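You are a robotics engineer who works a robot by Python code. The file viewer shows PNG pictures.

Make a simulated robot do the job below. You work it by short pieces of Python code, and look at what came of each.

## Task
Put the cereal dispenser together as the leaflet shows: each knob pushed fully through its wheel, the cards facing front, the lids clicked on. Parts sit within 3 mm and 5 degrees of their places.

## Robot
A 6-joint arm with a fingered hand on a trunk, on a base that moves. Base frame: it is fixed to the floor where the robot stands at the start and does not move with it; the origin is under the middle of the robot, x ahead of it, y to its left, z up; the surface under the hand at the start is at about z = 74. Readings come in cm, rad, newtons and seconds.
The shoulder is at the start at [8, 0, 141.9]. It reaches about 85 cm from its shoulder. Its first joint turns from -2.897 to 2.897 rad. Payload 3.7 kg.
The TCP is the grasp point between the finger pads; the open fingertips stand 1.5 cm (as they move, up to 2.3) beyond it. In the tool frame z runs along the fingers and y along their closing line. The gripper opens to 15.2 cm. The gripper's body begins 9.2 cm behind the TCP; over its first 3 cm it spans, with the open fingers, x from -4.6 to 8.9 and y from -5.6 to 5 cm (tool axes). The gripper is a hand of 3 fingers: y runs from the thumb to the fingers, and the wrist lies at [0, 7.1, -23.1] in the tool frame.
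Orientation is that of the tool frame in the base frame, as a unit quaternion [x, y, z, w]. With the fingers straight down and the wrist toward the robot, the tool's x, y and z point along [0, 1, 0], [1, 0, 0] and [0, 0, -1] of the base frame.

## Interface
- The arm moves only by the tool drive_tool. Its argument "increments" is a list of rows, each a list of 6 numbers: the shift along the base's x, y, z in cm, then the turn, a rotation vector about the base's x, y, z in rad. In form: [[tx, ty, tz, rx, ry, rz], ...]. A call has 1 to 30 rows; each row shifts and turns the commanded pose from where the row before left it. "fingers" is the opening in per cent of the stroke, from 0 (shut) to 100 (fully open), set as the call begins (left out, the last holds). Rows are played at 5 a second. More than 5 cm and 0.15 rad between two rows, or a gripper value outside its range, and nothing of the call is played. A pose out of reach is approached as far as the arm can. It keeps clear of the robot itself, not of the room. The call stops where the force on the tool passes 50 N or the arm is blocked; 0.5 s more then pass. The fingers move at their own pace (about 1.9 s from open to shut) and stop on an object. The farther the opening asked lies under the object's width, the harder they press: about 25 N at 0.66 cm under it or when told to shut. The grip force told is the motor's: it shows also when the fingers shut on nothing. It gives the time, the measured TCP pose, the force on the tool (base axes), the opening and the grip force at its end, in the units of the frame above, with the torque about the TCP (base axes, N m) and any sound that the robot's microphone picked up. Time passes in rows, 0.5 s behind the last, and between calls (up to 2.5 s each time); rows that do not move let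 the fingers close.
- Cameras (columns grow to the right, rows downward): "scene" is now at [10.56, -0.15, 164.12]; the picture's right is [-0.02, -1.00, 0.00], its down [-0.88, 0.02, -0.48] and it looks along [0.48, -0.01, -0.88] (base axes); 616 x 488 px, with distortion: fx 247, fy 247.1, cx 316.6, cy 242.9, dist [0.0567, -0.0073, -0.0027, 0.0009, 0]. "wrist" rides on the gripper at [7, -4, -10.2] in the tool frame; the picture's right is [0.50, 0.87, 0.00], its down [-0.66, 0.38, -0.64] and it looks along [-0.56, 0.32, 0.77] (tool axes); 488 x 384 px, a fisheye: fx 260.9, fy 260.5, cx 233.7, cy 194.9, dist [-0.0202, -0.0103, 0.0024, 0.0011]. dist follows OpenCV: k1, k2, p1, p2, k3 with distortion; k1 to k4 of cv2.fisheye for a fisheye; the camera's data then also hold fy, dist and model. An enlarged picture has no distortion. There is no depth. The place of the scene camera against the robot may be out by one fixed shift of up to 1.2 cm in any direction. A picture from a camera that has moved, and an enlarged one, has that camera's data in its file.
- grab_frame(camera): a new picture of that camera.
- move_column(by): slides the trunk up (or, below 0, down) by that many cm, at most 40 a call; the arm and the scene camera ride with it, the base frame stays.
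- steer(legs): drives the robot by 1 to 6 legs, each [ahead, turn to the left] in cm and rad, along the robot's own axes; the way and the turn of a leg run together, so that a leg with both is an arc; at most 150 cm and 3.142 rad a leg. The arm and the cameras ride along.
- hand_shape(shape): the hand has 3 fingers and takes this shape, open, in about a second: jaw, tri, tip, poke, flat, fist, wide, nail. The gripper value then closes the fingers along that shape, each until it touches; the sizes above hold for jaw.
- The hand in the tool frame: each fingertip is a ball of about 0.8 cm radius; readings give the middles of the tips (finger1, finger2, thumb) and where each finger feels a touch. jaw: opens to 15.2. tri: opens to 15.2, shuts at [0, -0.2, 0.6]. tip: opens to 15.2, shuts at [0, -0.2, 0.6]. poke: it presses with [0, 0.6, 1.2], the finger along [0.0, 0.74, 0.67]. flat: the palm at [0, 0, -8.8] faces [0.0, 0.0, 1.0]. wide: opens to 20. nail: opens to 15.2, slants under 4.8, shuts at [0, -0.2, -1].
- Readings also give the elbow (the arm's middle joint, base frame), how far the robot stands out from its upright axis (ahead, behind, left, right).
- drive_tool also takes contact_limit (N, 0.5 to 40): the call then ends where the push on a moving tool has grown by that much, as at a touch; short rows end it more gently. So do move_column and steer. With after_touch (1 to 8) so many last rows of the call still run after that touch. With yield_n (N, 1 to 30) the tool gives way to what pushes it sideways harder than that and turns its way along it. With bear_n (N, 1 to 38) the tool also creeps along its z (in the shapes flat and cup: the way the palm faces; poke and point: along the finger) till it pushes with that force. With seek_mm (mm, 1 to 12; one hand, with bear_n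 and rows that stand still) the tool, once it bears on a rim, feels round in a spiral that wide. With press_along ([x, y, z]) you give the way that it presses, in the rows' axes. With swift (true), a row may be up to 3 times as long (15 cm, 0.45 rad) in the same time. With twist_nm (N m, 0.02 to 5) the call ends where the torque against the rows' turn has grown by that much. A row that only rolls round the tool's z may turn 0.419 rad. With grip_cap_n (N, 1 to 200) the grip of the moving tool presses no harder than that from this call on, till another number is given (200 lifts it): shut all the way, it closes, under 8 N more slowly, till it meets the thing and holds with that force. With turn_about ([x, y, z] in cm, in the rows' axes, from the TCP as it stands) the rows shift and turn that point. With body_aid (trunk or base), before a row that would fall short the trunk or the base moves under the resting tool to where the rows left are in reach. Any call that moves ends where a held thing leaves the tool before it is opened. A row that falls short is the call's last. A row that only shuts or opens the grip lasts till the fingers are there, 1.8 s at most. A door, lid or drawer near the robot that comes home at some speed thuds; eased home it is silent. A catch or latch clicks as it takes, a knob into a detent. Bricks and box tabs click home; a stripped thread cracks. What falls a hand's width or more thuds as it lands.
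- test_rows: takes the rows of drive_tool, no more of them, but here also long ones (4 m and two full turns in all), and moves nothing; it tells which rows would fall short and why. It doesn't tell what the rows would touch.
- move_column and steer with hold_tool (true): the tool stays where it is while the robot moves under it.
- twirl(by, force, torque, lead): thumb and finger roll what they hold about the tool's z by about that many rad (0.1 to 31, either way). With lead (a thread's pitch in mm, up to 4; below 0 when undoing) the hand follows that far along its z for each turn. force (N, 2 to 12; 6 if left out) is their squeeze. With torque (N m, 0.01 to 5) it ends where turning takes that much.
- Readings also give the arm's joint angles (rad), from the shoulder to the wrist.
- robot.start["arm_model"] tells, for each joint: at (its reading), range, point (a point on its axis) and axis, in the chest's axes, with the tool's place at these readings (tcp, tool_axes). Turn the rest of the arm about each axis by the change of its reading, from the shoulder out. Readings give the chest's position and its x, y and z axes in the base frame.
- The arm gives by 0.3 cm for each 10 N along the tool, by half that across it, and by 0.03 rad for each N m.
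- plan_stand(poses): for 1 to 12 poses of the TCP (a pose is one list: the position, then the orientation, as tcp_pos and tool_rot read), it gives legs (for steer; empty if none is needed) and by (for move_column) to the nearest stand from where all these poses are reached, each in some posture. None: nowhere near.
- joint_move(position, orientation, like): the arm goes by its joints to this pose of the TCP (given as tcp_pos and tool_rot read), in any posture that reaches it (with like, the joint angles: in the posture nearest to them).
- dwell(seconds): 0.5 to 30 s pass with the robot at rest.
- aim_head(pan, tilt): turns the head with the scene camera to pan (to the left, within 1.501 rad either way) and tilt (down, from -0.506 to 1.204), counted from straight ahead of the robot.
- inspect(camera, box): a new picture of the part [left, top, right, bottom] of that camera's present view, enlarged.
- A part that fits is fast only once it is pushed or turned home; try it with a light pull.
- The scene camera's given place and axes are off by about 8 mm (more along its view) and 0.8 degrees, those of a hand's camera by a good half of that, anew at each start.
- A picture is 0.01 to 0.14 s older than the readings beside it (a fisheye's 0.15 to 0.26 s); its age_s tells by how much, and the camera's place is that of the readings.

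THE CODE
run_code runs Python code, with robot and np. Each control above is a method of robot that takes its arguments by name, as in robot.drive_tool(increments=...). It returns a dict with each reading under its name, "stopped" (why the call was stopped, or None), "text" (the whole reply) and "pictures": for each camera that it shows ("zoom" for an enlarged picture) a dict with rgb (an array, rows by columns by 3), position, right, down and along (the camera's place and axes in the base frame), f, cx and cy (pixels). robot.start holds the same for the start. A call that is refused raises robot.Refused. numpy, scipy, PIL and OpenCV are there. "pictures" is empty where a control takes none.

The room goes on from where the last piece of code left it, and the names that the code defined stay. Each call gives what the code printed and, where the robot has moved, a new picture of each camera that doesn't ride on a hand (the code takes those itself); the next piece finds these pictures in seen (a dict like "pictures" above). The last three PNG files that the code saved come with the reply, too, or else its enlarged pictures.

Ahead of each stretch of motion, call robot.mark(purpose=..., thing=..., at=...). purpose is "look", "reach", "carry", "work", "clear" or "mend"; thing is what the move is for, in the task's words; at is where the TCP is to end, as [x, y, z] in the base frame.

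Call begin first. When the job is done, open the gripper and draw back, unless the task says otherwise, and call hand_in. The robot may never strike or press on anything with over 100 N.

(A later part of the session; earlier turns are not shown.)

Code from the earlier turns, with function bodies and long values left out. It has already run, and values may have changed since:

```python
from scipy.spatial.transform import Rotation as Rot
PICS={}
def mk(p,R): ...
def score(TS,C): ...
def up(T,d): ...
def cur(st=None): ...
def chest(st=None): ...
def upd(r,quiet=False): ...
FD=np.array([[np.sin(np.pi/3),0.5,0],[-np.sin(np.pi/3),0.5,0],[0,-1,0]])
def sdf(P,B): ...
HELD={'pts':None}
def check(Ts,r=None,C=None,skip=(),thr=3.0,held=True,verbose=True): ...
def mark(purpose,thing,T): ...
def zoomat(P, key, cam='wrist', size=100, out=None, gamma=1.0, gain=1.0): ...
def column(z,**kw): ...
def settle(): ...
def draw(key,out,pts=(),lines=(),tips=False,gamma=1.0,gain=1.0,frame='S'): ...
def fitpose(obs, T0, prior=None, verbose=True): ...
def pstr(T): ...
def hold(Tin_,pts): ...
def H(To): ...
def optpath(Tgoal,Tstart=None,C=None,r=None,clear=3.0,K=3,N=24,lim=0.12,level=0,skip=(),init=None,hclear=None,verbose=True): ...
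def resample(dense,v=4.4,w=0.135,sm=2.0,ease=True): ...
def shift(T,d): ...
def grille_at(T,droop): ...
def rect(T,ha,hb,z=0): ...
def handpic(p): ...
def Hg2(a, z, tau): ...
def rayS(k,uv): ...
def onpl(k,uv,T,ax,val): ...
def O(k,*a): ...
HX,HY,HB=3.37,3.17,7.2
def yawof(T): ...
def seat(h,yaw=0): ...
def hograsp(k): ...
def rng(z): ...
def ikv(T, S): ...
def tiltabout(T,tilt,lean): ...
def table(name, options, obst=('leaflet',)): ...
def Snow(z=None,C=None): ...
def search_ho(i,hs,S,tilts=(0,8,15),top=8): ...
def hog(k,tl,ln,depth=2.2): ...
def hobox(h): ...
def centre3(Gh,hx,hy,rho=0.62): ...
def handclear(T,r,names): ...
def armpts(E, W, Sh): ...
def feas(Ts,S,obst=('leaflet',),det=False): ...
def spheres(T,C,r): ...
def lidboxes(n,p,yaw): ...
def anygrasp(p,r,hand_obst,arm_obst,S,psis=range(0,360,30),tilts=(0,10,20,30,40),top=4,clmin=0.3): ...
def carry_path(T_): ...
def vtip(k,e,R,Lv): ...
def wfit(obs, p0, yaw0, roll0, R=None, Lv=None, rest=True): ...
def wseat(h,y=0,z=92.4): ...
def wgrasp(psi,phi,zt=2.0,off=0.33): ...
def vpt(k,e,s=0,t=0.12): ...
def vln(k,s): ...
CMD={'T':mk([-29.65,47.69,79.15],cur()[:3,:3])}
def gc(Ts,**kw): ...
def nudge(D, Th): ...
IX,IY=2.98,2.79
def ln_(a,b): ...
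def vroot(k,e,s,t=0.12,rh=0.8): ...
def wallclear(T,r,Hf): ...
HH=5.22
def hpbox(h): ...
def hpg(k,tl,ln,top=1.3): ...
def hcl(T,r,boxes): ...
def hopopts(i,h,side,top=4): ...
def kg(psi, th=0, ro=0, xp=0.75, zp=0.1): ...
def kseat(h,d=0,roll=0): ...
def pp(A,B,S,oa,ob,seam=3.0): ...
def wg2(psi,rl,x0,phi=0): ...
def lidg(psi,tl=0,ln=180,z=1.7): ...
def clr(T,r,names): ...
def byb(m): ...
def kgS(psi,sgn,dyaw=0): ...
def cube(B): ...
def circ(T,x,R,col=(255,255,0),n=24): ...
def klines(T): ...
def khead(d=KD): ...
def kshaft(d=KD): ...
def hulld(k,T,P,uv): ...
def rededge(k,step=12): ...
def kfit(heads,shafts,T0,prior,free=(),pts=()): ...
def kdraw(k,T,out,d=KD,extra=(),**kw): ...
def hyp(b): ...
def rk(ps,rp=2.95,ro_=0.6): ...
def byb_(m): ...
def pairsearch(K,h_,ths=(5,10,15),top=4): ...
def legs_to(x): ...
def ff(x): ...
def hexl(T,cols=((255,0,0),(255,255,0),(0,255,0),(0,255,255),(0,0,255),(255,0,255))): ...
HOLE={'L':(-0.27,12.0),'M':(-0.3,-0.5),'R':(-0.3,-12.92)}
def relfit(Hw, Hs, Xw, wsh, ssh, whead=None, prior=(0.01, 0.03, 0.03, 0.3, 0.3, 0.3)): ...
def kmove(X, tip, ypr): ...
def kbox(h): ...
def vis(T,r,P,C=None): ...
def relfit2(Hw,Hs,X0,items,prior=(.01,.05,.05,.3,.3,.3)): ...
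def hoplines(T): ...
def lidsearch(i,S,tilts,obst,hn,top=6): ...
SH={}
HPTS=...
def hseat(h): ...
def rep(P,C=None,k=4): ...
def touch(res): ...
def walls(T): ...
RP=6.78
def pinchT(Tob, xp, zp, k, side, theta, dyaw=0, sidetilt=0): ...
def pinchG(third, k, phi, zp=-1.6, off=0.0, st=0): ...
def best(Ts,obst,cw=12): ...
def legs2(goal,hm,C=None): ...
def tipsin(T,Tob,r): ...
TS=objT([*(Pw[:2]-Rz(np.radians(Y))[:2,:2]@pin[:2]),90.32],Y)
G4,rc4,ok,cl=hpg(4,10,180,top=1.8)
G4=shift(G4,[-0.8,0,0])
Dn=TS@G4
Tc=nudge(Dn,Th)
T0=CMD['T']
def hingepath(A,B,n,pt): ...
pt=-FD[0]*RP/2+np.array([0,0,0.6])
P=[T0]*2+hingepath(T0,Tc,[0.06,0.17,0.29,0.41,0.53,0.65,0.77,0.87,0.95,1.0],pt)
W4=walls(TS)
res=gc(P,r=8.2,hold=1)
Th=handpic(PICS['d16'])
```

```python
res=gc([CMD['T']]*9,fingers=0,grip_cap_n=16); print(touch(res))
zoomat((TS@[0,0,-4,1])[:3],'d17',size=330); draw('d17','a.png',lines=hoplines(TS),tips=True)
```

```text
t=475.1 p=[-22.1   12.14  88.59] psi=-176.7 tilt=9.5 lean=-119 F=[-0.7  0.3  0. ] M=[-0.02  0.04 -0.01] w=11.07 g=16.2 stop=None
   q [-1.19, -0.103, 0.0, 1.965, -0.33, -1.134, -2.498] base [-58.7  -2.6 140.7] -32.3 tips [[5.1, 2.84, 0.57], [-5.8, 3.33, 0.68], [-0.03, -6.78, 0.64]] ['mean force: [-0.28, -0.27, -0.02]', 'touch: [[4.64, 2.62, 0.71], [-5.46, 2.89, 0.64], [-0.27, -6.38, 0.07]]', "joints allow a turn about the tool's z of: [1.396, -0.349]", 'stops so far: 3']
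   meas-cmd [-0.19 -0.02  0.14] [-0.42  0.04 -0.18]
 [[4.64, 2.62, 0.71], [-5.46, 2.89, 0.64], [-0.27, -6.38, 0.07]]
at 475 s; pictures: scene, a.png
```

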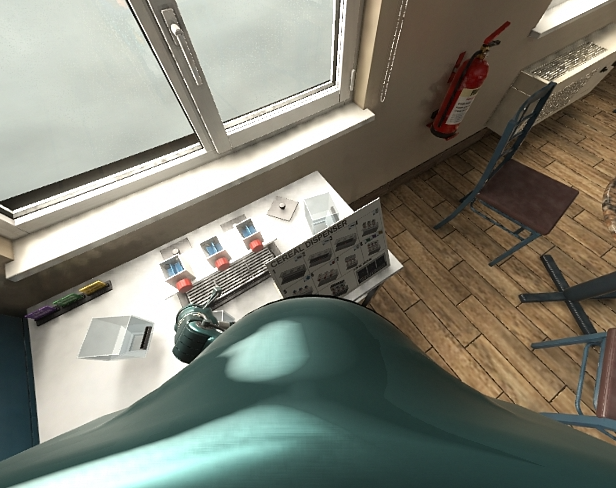

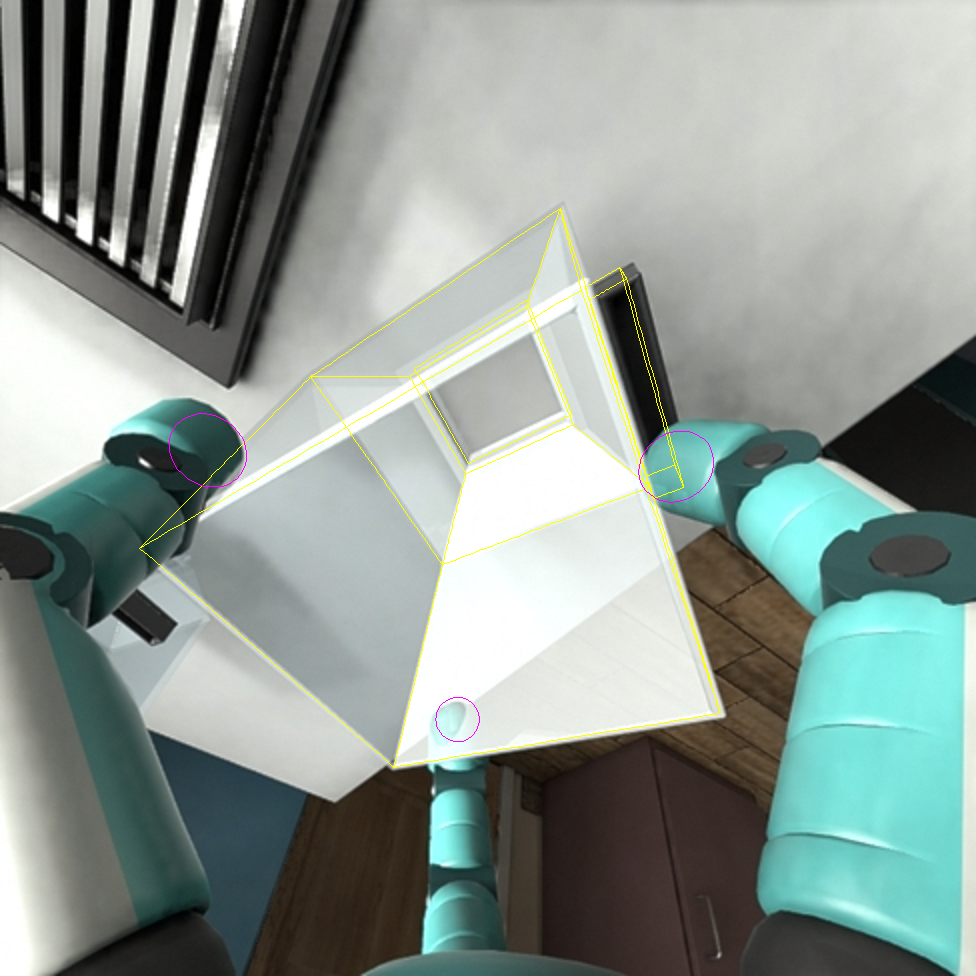

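```python
Gn=np.linalg.inv(TS)@handpic(PICS['d17']); hold(np.linalg.inv(Gn),HPTS)
mark('carry','hopper',hseat('M')@Gn)
z0=chest()[2,3]; res=column(147.6); CMD['T']=up(CMD['T'],147.6-z0); print(touch(res)); settle()
zoomat((cur()@HELD['T']@[0,0,-4,1])[:3],'d18',size=330); draw('d18','a.png',lines=hoplines(handpic(PICS['d18'])@HELD['T']))
D=optpath(up(hseat('M')@Gn,3.0),Tstart=CMD['T'],r=6.8,clear=3.0,K=4,lim=0.15,level=3); P=resample(D,v=3.8,w=0.12); check(P,r=6.8,thr=6); rep(P,k=2)
```

```text
t=476.5 p=[-21.99  12.13  95.21] psi=-176.7 tilt=9.6 lean=-119 F=[ 0.5 -0.  -1.8] M=[-0.   -0.02  0.01] w=11.07 g=15.5 stop=None
   q [-1.192, -0.103, 0.0, 1.963, -0.332, -1.129, -2.494] base [-58.9  -2.5 147.5] -32.3 tips [[5.04, 2.89, 0.64], [-5.8, 3.33, 0.68], [-0.03, -6.78, 0.64]] ['touch: [[4.59, 2.62, 0.68], [-5.47, 2.88, 0.57], [-0.36, -6.34, 0.07]]', 'stops so far: 3']
 [[4.59, 2.62, 0.68], [-5.47, 2.88, 0.57], [-0.36, -6.34, 0.07]]
n=12 min margin 0.19 at 8 q=[-0.91   0.459  0.     1.876 -0.703 -1.814 -2.235] maxjump 0.15 end q=[-0.838  0.601  0.     1.548 -0.734 -1.727 -2.042] clear: {'KL*': (3.25, 'held', 2), 'HL*': (4.72, 'held', 7), 'KM*': (3.37, 'held', 6), 'HM*': (1.81, 'held', 11)}
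length 30.3
   p=[-20.91  11.38  96.57] psi=179.8 tilt=9.7 lean=-122 0.47 obj tilt 0 [-20.8  11.6  82.1]
   p=[-17.43   8.62 100.56] psi=167.3 tilt=9.5 lean=-133 0.53 obj tilt 0 [-17.4   8.9  86.1]
   p=[-14.13   6.15 105.15] psi=154.9 tilt=9.3 lean=-147 0.43 obj tilt 0 [-14.    6.3  90.7]
   p=[-11.16   4.25 109.52] psi=142.5 tilt=9.3 lean=-160 0.26 obj tilt 0 [-11.    4.3  95.1]
   p=[ -6.72   1.73 111.91] psi=130.0 tilt=9.2 lean=-172 0.19 obj tilt 0 [-6.6  1.8 97.5]
   p=[ -1.47  -0.36 111.02] psi=121.0 tilt=9.5 lean=179 0.26 obj tilt 0 [-1.2 -0.3 96.6]
   p=[ -0.56  -0.63 110.61] psi=119.6 tilt=9.5 lean=178 0.28 obj tilt 0 [-0.3 -0.6 96.1]
at 477 s; pictures: scene, a.png
```

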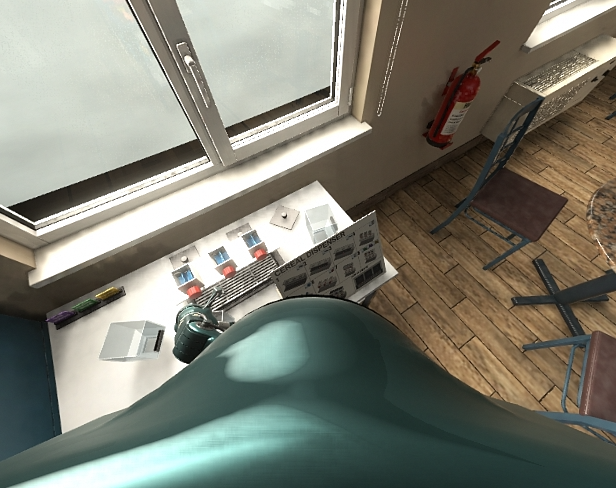

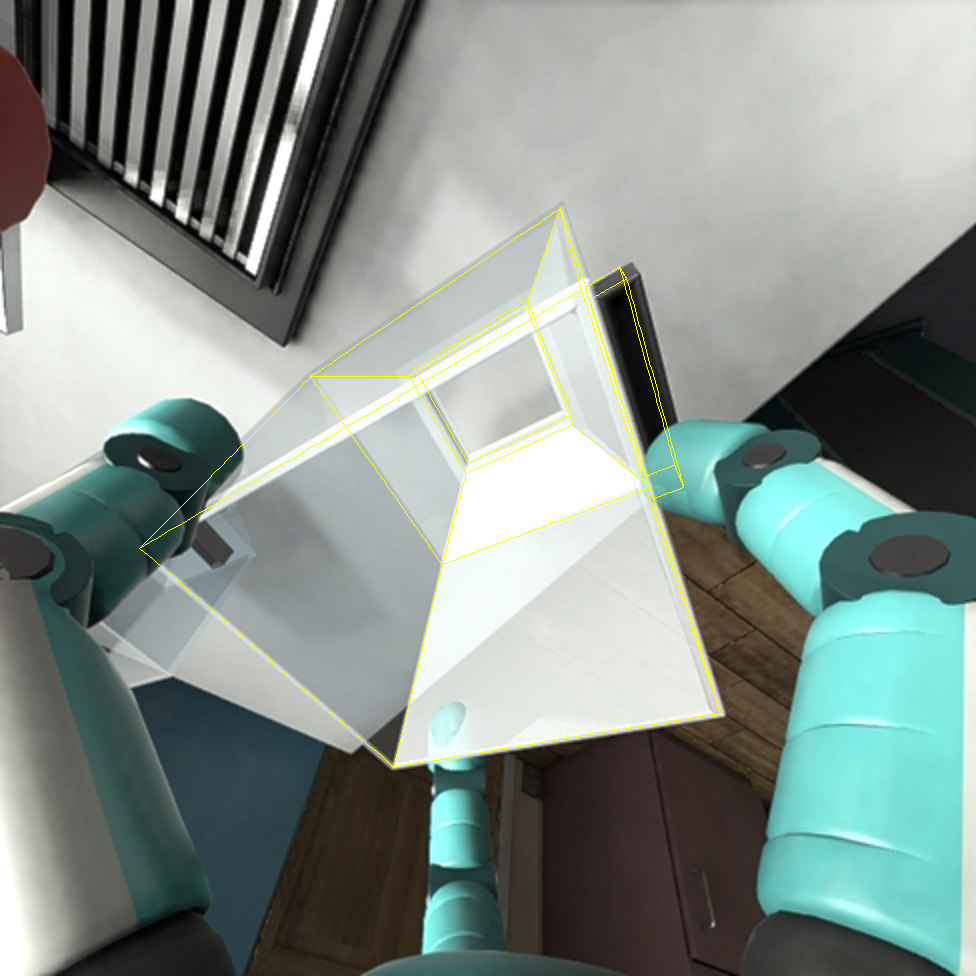

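```python
for h,f in (('M','b.png'),('R','c.png')):
    zoomat([*HOLE[h],92.5],'top2'+h,cam='scene',size=48)
    draw('top2'+h,f,lines=rect(SH[h],HX,HY)+rect(SH[h],IX,IY))
D=optpath(up(hseat('M')@Gn,2.4),Tstart=CMD['T'],r=6.8,clear=3.0,K=4,lim=0.15,level=3); P=resample(D,v=3.8,w=0.12); m,_,o=check(P,r=6.8,thr=6)
tl=max(np.degrees(np.arccos(min(1,(T@HELD['T'])[2,2]))) for T in P); print(tl)
if m>0.12 and tl<8:
    res=gc(P,hold=2); print(touch(res))
    zoomat([*HOLE['M'],95],'m1',size=130,out='a.png',gamma=1.6)
```

```text
n=12 min margin 0.17 at 8 q=[-0.911  0.461  0.     1.87  -0.718 -1.837 -2.217] maxjump 0.16 end q=[-0.838  0.594  0.     1.538 -0.732 -1.713 -2.03 ] clear: {'KL*': (3.03, 'held', 2), 'HL*': (4.68, 'held', 7), 'HM*': (1.21, 'held', 11), 'KM*': (3.01, 'held', 6)}
0.7415446920785738
t=480.3 p=[ -0.74  -0.65 109.96] psi=120.0 tilt=9.4 lean=176 F=[-0.3 -0.2 -3.6] M=[-0.03 -0.02 -0.01] w=11.05 g=16.4 stop=None
   q [-0.841, 0.583, 0.0, 1.553, -0.737, -1.717, -2.037] base [-58.8  -2.5 147.5] -32.3 tips [[5.04, 2.89, 0.64], [-5.8, 3.33, 0.68], [-0.03, -6.78, 0.64]] ['mean force: [0.19, 0.12, -2.57]', 'touch: [[4.65, 2.6, 0.75], [-5.42, 2.86, 0.71], [-0.3, -6.43, -0.02]]', "joints allow a turn about the tool's z of: [0.524, -1.047]", 'stops so far: 3']
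   meas-cmd [-0.18 -0.02 -0.05] [-0.36  0.1   0.3 ]
 [[4.65, 2.6, 0.75], [-5.42, 2.86, 0.71], [-0.3, -6.43, -0.02]]
at 480 s; pictures: scene, b.png, c.png, a.png
```

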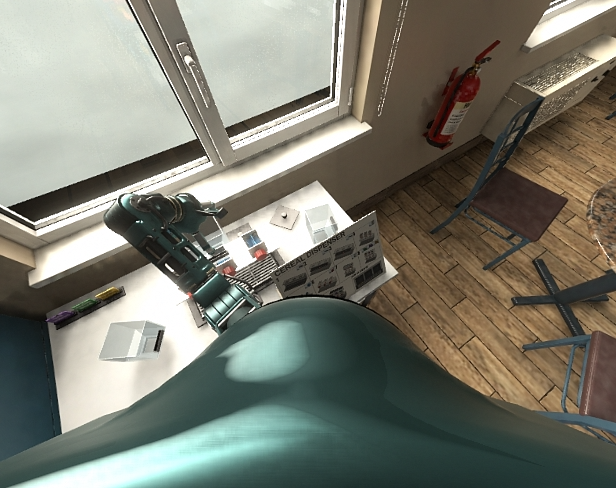

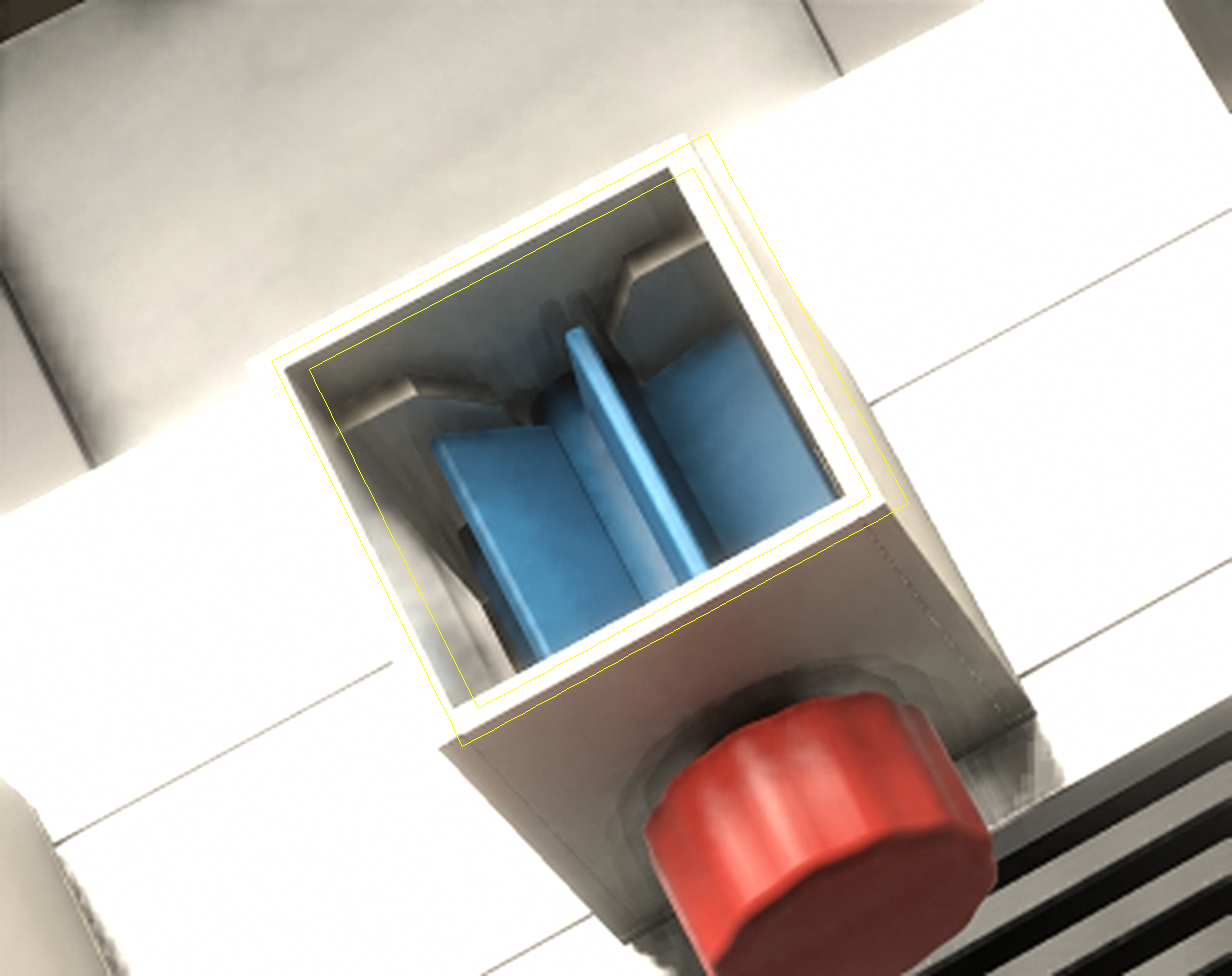

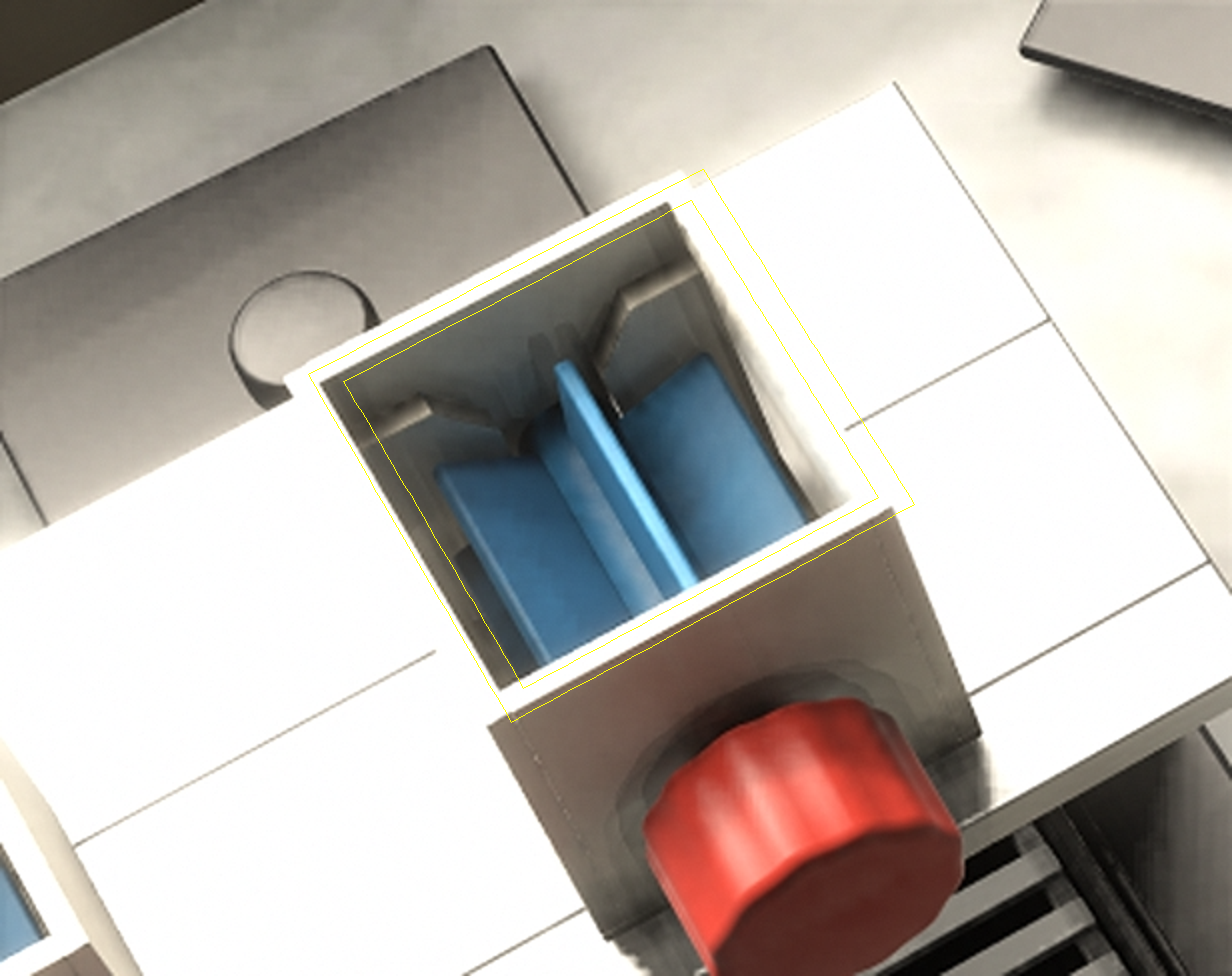

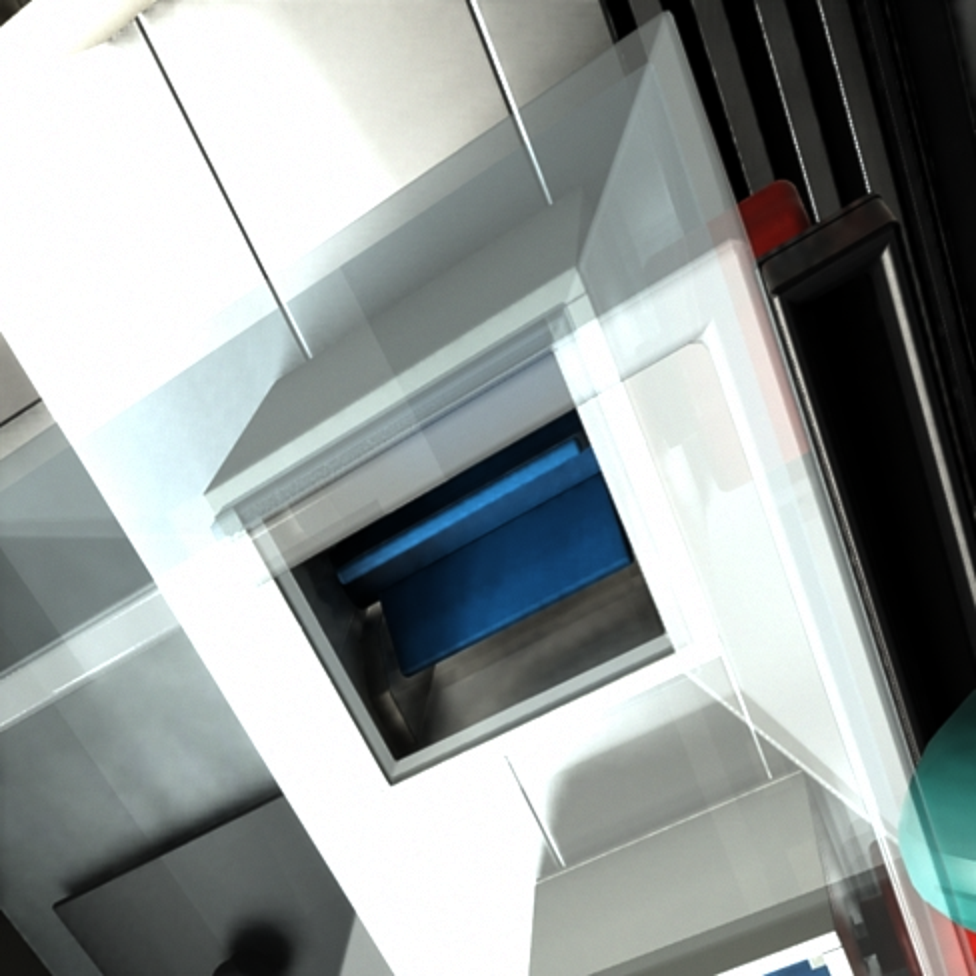

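```python
zoomat((cur()@HELD['T']@[0,0,-4,1])[:3],'m2',size=270,out='a.png',gamma=1.3)
zoomat([*HOLE['M'],100],'m3',cam='scene',size=75,out='b.png',gamma=1.5)
```

```text
at 480 s; pictures: a.png, b.png
```

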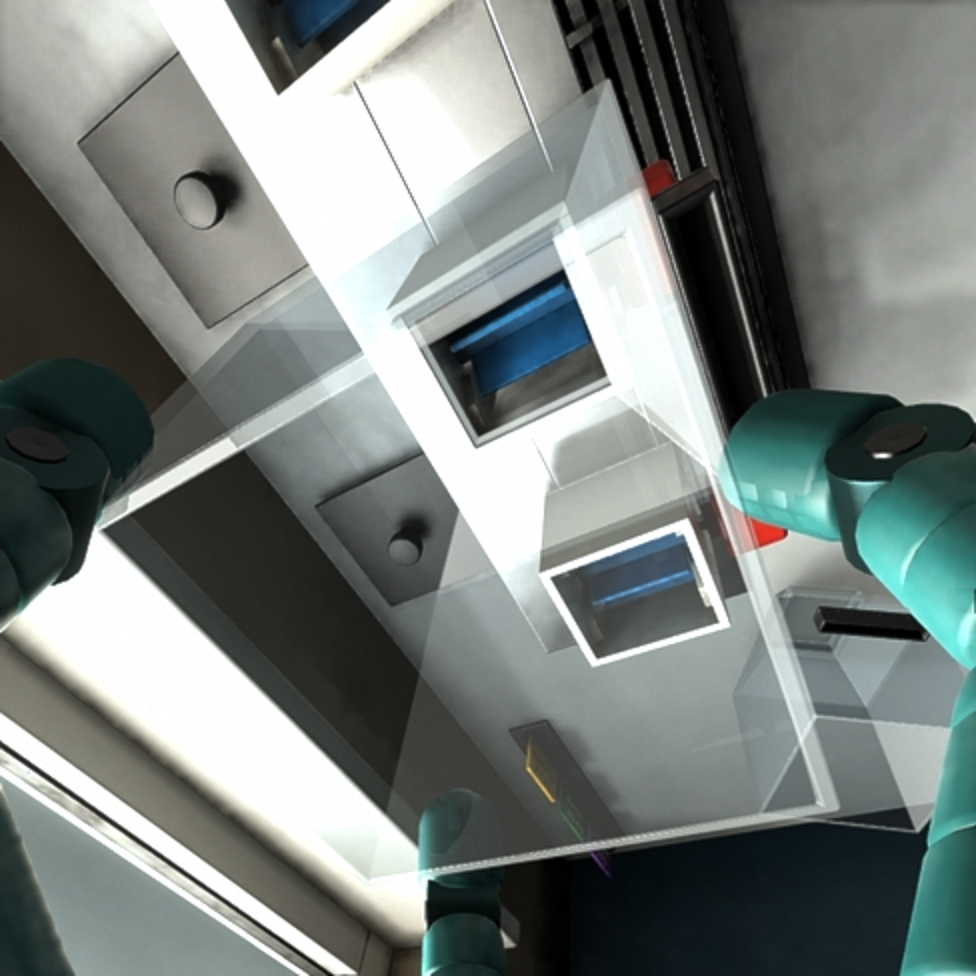

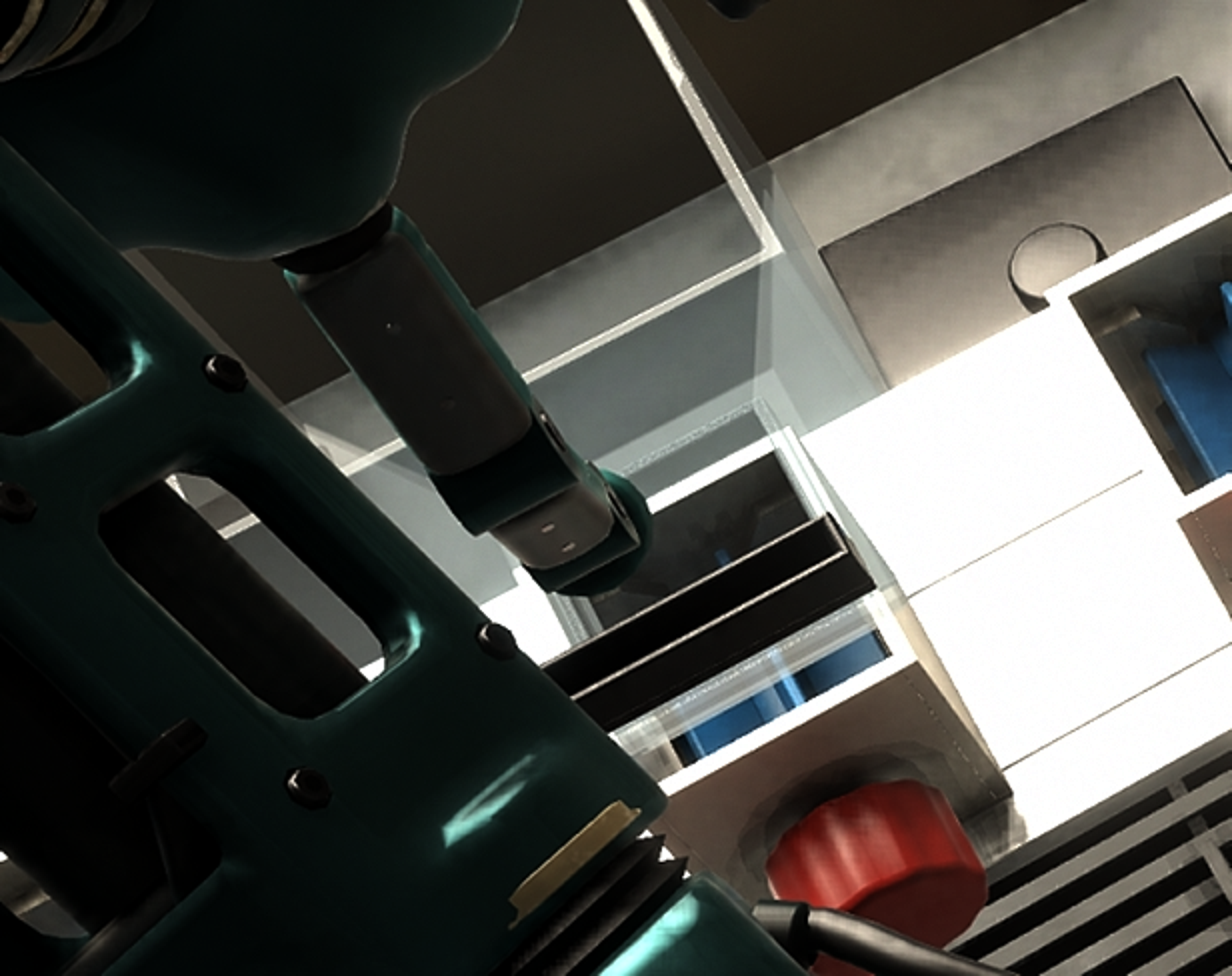

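```python
prH=[0.002,0.002,1,3,3,0.05]
Hw=fitpose(O('m1',((204,492),[HX,-HY,0]),((577,265),[-HX,-HY,0]),((277,378),[HX,-HY,-7.2]),((582,190),[-HX,-HY,-7.2])),SH['M'],prH)
Th=handpic(PICS['m2']); T0h=Th@HELD['T']; print(pstr(T0h))
Pw=fitpose(O('m2',((834,815),[-HH,HH,0]),((370,881),[HH,HH,0]),((609,80),[-HH,-HH,-11.5]),((252,322),[HH,-HH,-11.5]),((130,491),ln_([HH,-HH,0],[-HH,-HH,0])),((345,358),ln_([HH,-HH,0],[-HH,-HH,0])),((101,532),ln_([HH,-HH,0],[HH,HH,0])))+O('m1',((668,9),[-HH,-HH,-11.5])),T0h,[0.02,0.02,0.05,1,1,1])
Hs=fitpose(O('m3',((776,448),[IX,-IY,0]),((889,656),[-IX,-IY,0]),((917,661),[-HX,-HY,0]),((789,425),[HX,-HY,0]),((668,795),ln_([-HX,-HY,0],[-HX,HY,0])),((514,570),[HX,HY,0])),SH['M'],prH)
Hs2=fitpose(O('top2M',((669,168),[IX,-IY,0]),((285,370),[IX,IY,0]),((845,495),[-IX,-IY,0]),((885,503),[-HX,-HY,0]),((440,747),[-HX,HY,0]),((684,133),[HX,-HY,0])),SH['M'],prH)
draw('m1','a.png',lines=hoplines(Pw)+[(a,b,(255,0,0)) for a,b in rect(Hw,HX,HY)+rect(Hw,IX,IY)],gamma=1.6)
draw('m3','b.png',lines=hoplines(Pw)+[(a,b,(255,0,0)) for a,b in rect(Hw,HX,HY)+rect(Hw,IX,IY)],gamma=1.5)
print('neck in housing frame',(np.linalg.inv(Hw)@Pw@[0,0,-16.24,1])[:3].round(2),pstr(np.linalg.inv(Hw)@Pw))
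```

```text
fit p=[-0.25 -0.45 94.3 ] yaw=-0.78 pitch=-0.05 roll=0.07 res [0.4, 2.9, 1.6, 4.3] sd deg [0.1  0.11 0.27] cm [0.02 0.02 0.05]
p=[ -0.57  -0.72 111.91] yaw=-0.17 pitch=-0.01 roll=-0.20
fit p=[ -0.75  -0.78 111.31] yaw=-0.61 pitch=-0.13 roll=0.27 res [35.4, 21.0, 7.0, 12.9, 6.8, 1.0, 52.8, 17.8] sd deg [0.14 0.27 0.24] cm [0.04 0.02 0.03]
fit p=[-0.11 -0.28 94.31] yaw=-0.38 pitch=-0.01 roll=-0.00 res [3.0, 2.0, 2.0, 1.4, 0.4, 2.1] sd deg [0.11 0.11 0.26] cm [0.04 0.02 0.05]
fit p=[-0.14 -0.31 94.31] yaw=-0.23 pitch=0.00 roll=-0.01 res [0.0, 0.0, 1.8, 0.1, 1.3, 1.0] sd deg [0.11 0.11 0.15] cm [0.03 0.01 0.05]
neck in housing frame [-0.46 -0.27  0.78] p=[-0.48 -0.32 17.02] yaw=0.17 pitch=-0.08 roll=0.19
at 480 s; pictures: a.png, b.png
```

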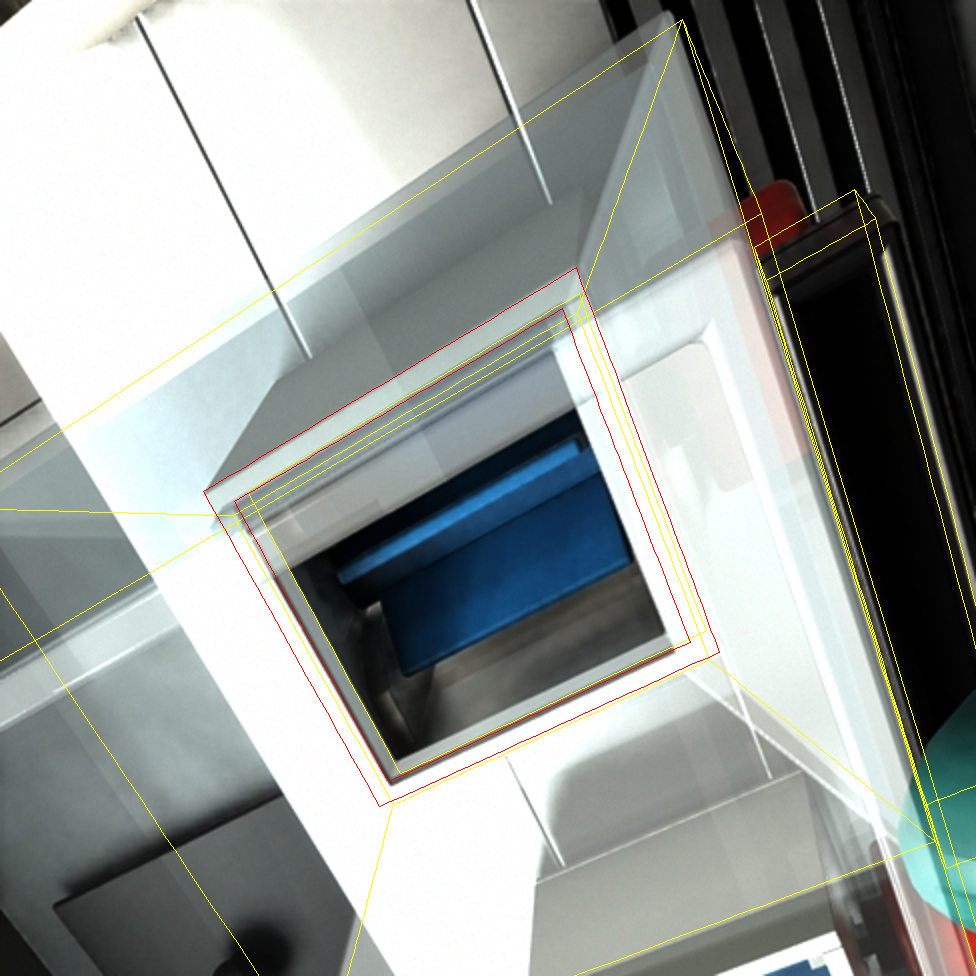

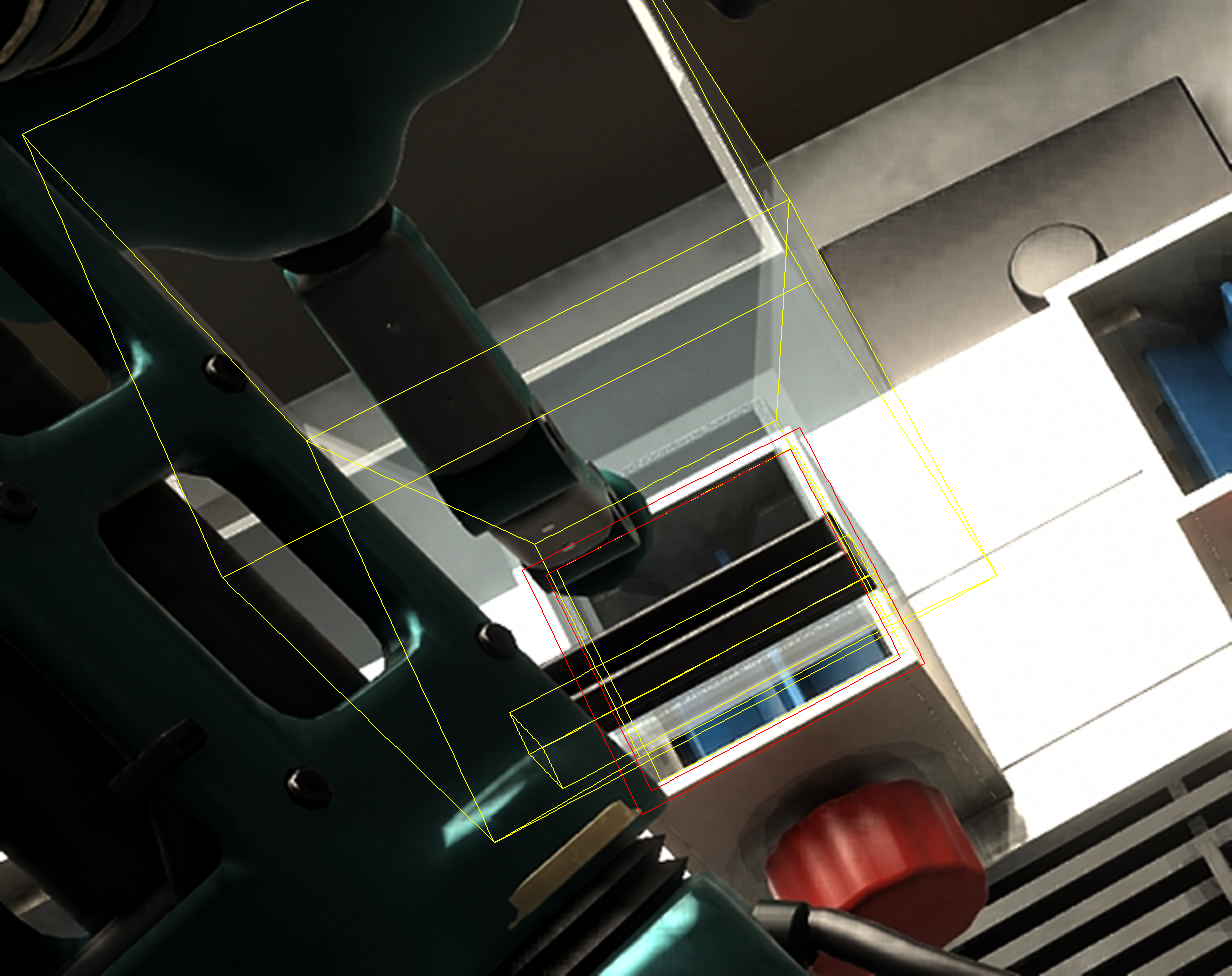

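```python
Pw=fitpose(O('m2',((834,815),[-HH,HH,0]),((370,881),[HH,HH,0]),((609,80),[-HH,-HH,-11.5]),((252,322),[HH,-HH,-11.5]),((130,491),ln_([HH,-HH,0],[-HH,-HH,0])),((345,358),ln_([HH,-HH,0],[-HH,-HH,0])))+O('m1',((668,9),[-HH,-HH,-11.5])),T0h,[0.02,0.02,0.05,1,1,1])
draw('m1','a.png',lines=hoplines(Pw)+[(a,b,(255,0,0)) for a,b in rect(Hw,HX,HY)+rect(Hw,IX,IY)],gamma=1.6)
draw('m2','b.png',lines=hoplines(Pw),gamma=1.3)
print('neck in housing frame',(np.linalg.inv(Hw)@Pw@[0,0,-16.24,1])[:3].round(2),pstr(np.linalg.inv(Hw)@Pw))
```

```text
fit p=[ -0.49  -0.86 112.01] yaw=0.41 pitch=1.13 roll=0.07 res [2.5, 3.8, 2.0, 2.7, 0.6, 1.6, 0.5] sd deg [0.12 0.25 0.23] cm [0.04 0.02 0.03]
neck in housing frame [-0.56 -0.4   1.48] p=[-0.22 -0.39 17.72] yaw=1.18 pitch=1.19 roll=0.00
at 480 s; pictures: a.png, b.png
```

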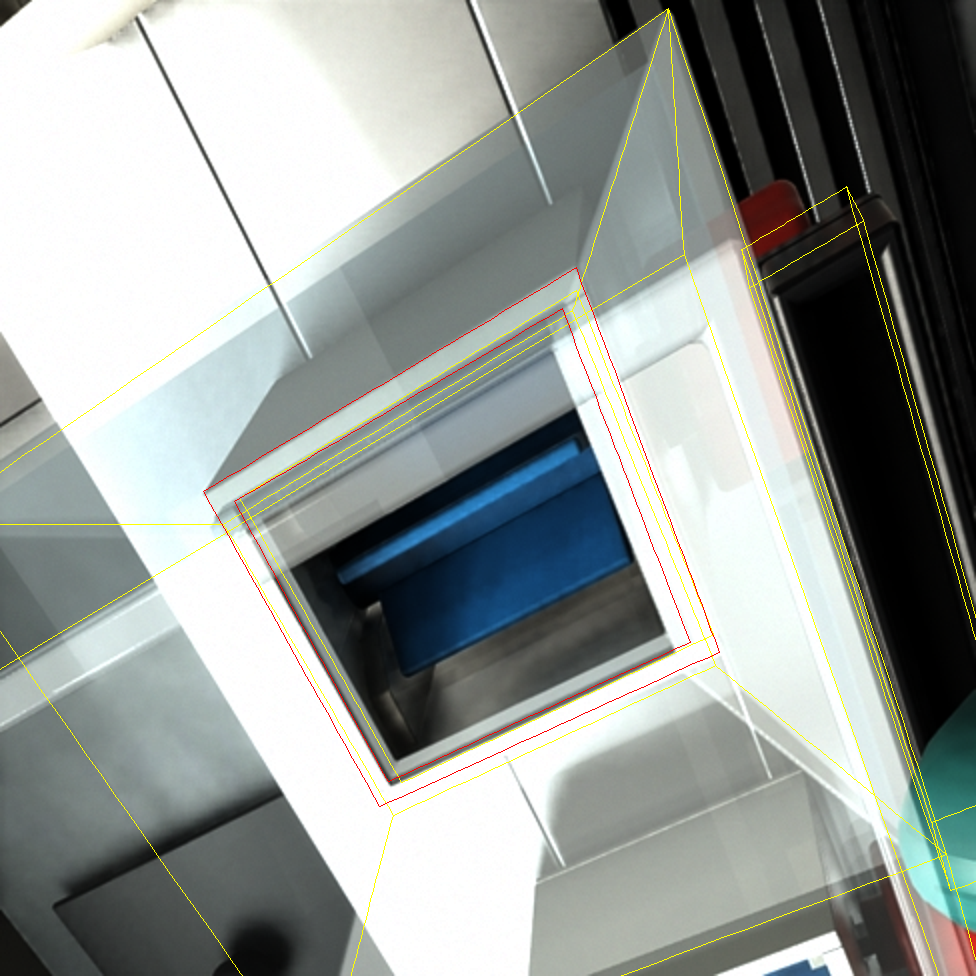

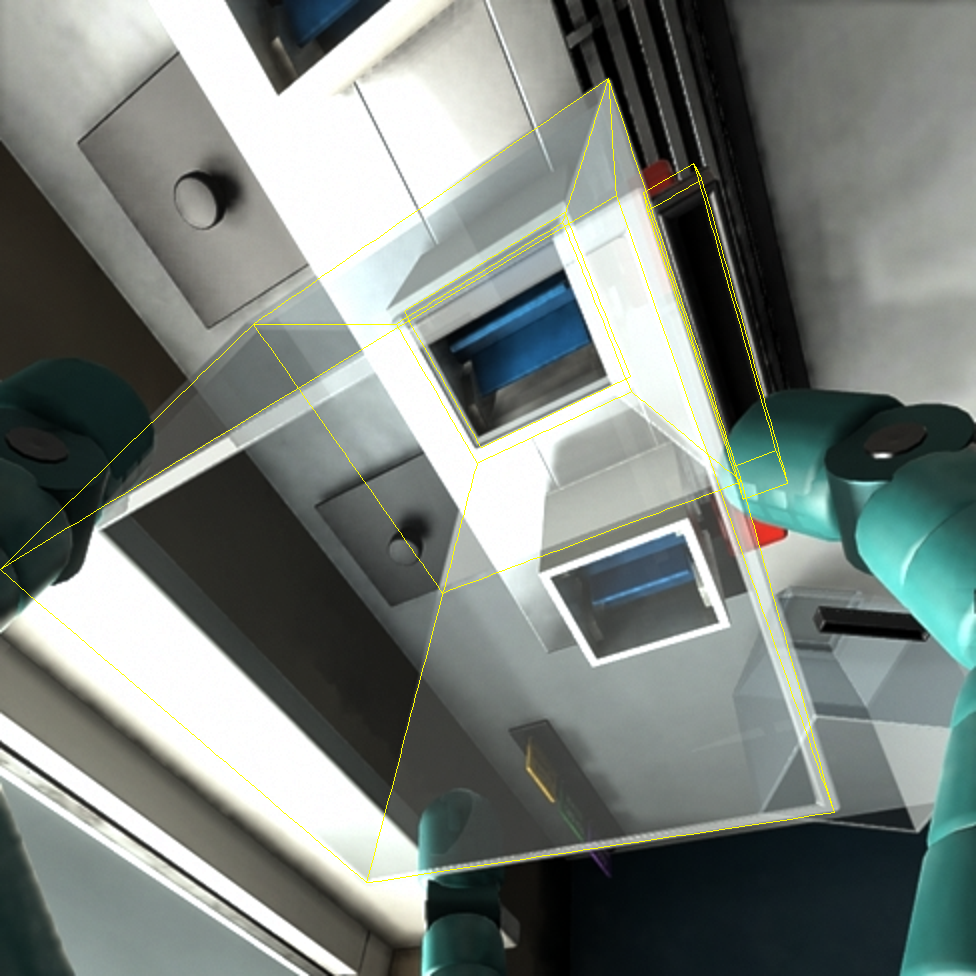

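```python
Pw=fitpose(O('m2',((834,815),[-HH,HH,0]),((370,881),[HH,HH,0]),((609,80),[-HH,-HH,-11.5]),((252,322),[HH,-HH,-11.5]),((130,491),ln_([HH,-HH,0],[-HH,-HH,0])),((345,358),ln_([HH,-HH,0],[-HH,-HH,0])),((641,187),[-HH,-HH,0]))+O('m1',((668,9),[-HH,-HH,-11.5])),T0h,[0.02,0.02,0.05,1,1,1])
Hw=fitpose(O('m1',((204,492),[HX,-HY,0]),((577,265),[-HX,-HY,0]),((277,378),[HX,-HY,-7.2]),((582,190),[-HX,-HY,-7.2]),((391,787),[IX,IY,0]),((672,653),ln_([IX,IY,0],[-IX,IY,0]))),SH['M'],prH)
print('neck in housing frame',(np.linalg.inv(Hw)@Pw@[0,0,-16.24,1])[:3].round(2),pstr(np.linalg.inv(Hw)@Pw))
for uv in ((398,762),(665,632),(292,572),(577,410)): print(uv,onpl('m1',uv,Pw,2,-16.24),onpl('m1',uv,Hw,2,1.35))
# the same corners in the clean picture of the hopper standing on the table
zoomat([*HOLE['M'],95.5],'m4',size=80,out='a.png',gamma=2.5)
zoomat([*HOLE['M'],95.5],'m5',cam='scene',size=40,out='b.png',gamma=1.8)
```

```text
fit p=[ -0.62  -0.87 112.03] yaw=-0.32 pitch=0.20 roll=-0.11 res [6.6, 4.9, 1.5, 2.4, 2.4, 2.9, 2.4, 2.4] sd deg [0.09 0.11 0.12] cm [0.01 0.01 0.03]
fit p=[-0.26 -0.43 94.33] yaw=-0.63 pitch=-0.06 roll=0.06 res [1.4, 3.3, 2.5, 4.3, 4.1, 1.0] sd deg [0.1  0.1  0.21] cm [0.02 0.02 0.04]
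neck in housing frame [-0.41 -0.47  1.46] p=[-0.33 -0.42 17.7 ] yaw=0.31 pitch=0.26 roll=-0.17
(398, 762) [  2.59   2.4  -16.24] [2.2  1.98 1.35]
(665, 632) [ -2.39   2.35 -16.24] [-2.8   1.91  1.35]
(292, 572) [  2.61  -1.26 -16.24] [ 2.25 -1.7   1.35]
(577, 410) [ -2.41  -1.28 -16.24] [-2.8  -1.74  1.35]
at 480 s; pictures: a.png, b.png
```

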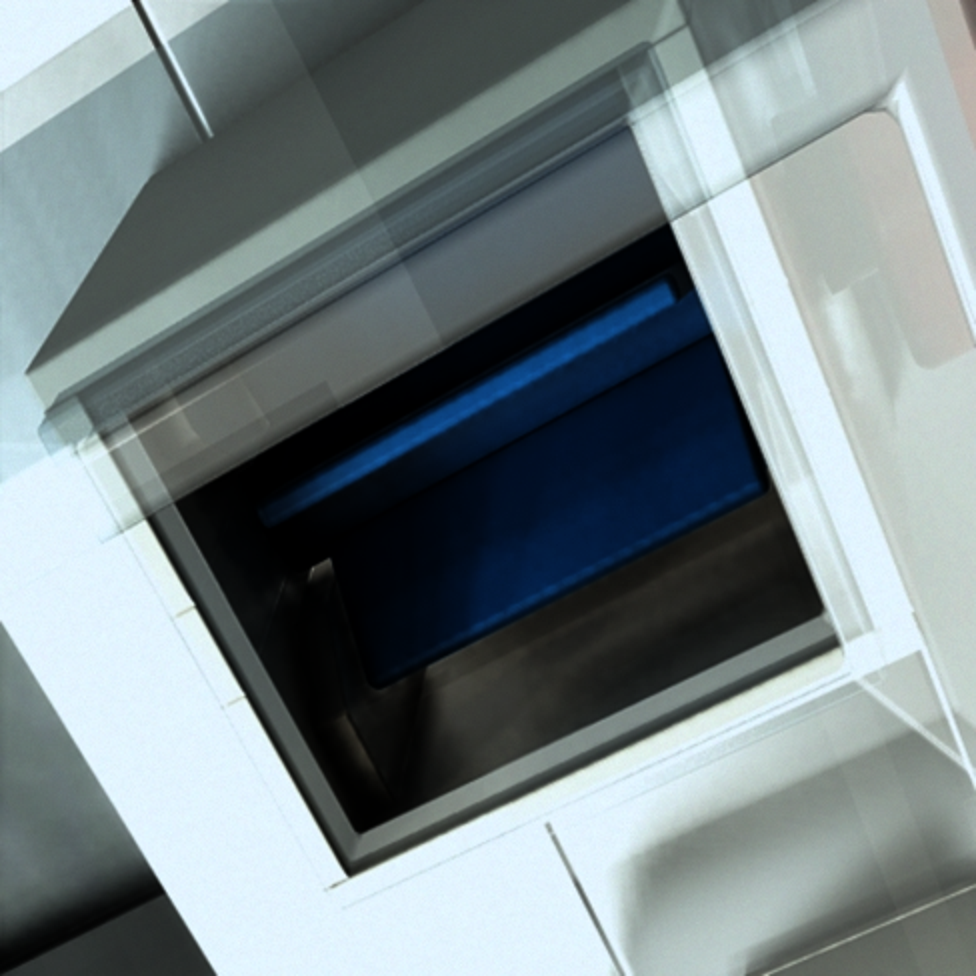

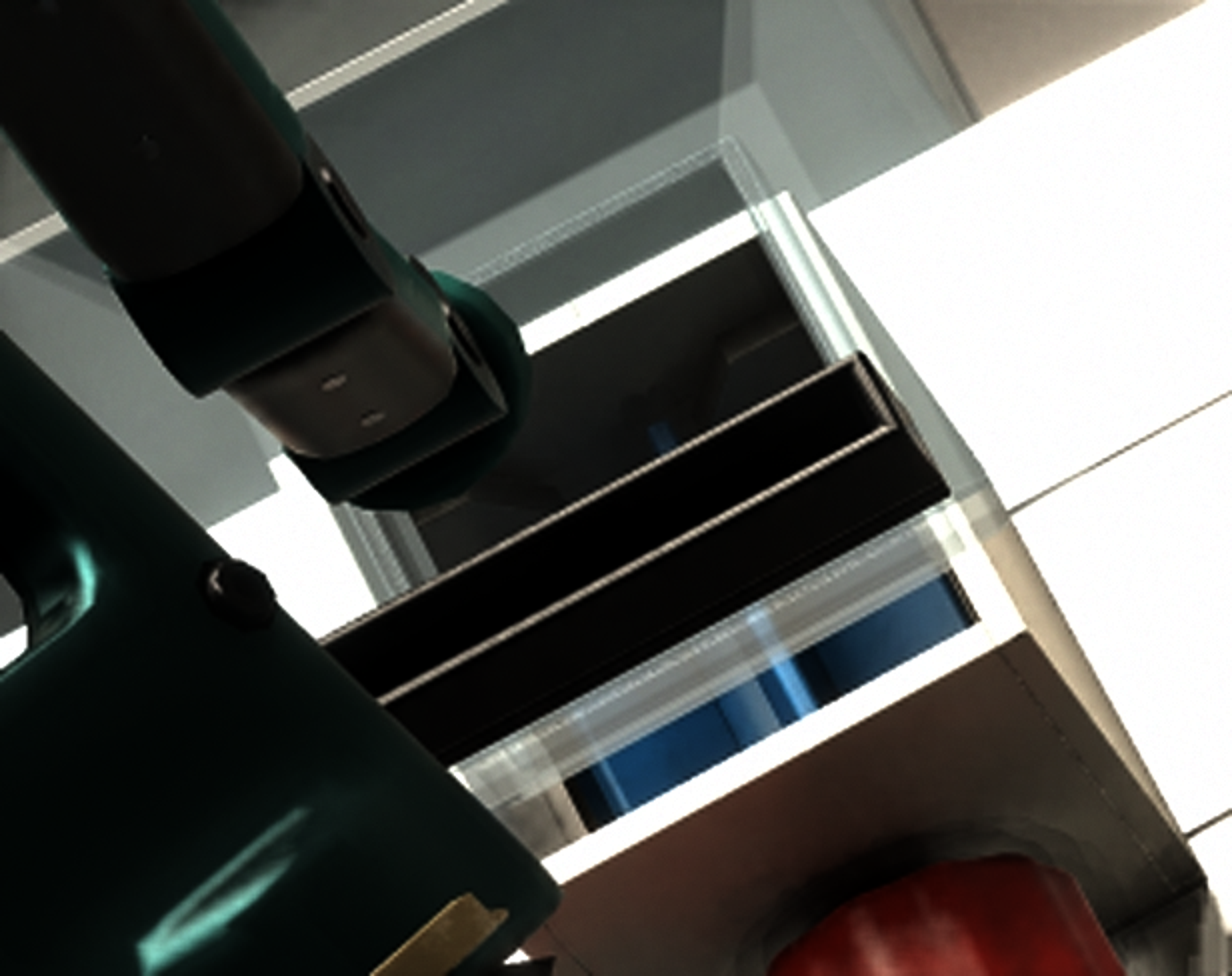

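```python
Hs=fitpose(O('m5',((759,237),[IX,-IY,0]),((978,623),[-IX,-IY,0]),((1025,630),[-HX,-HY,0]),((786,190),[HX,-HY,0]),((565,884),ln_([-HX,-HY,0],[-HX,HY,0])),((270,458),[HX,HY,0])),SH['M'],prH)
for nm,uv in (('neck L top',(450,770)),('neck R top',(950,505)),('neck R bot',(968,552)),('neck L bot',(497,810))): print(nm,onpl('m5',uv,Hs,0,-3.2))
for nm,uv in (('holder R top back',(863,352)),('holder R top front',(897,428))): print(nm,onpl('m5',uv,Hs,2,17.7-7.35))
print('rim',onpl('m3',(783,254),Hs,2,17.7),onpl('m3',(218,540),Hs,2,17.7))
```

```text
fit p=[-0.15 -0.28 94.31] yaw=-0.24 pitch=-0.07 roll=0.00 res [9.0, 1.5, 1.8, 2.9, 2.9, 6.1] sd deg [0.11 0.11 0.14] cm [0.03 0.01 0.05]
neck L top [-3.2   2.48  2.88]
neck R top [-3.2  -3.31  2.79]
neck R bot [-3.2  -3.17  1.76]
neck L bot [-3.2   2.4   1.71]
holder R top back [-5.88 -3.77 10.35]
holder R top front [-6.85 -3.71 10.35]
rim [-5.6 -5.6 17.7] [-5.54  4.42 17.7 ]
at 480 s; pictures: none, as the robot has not moved
```

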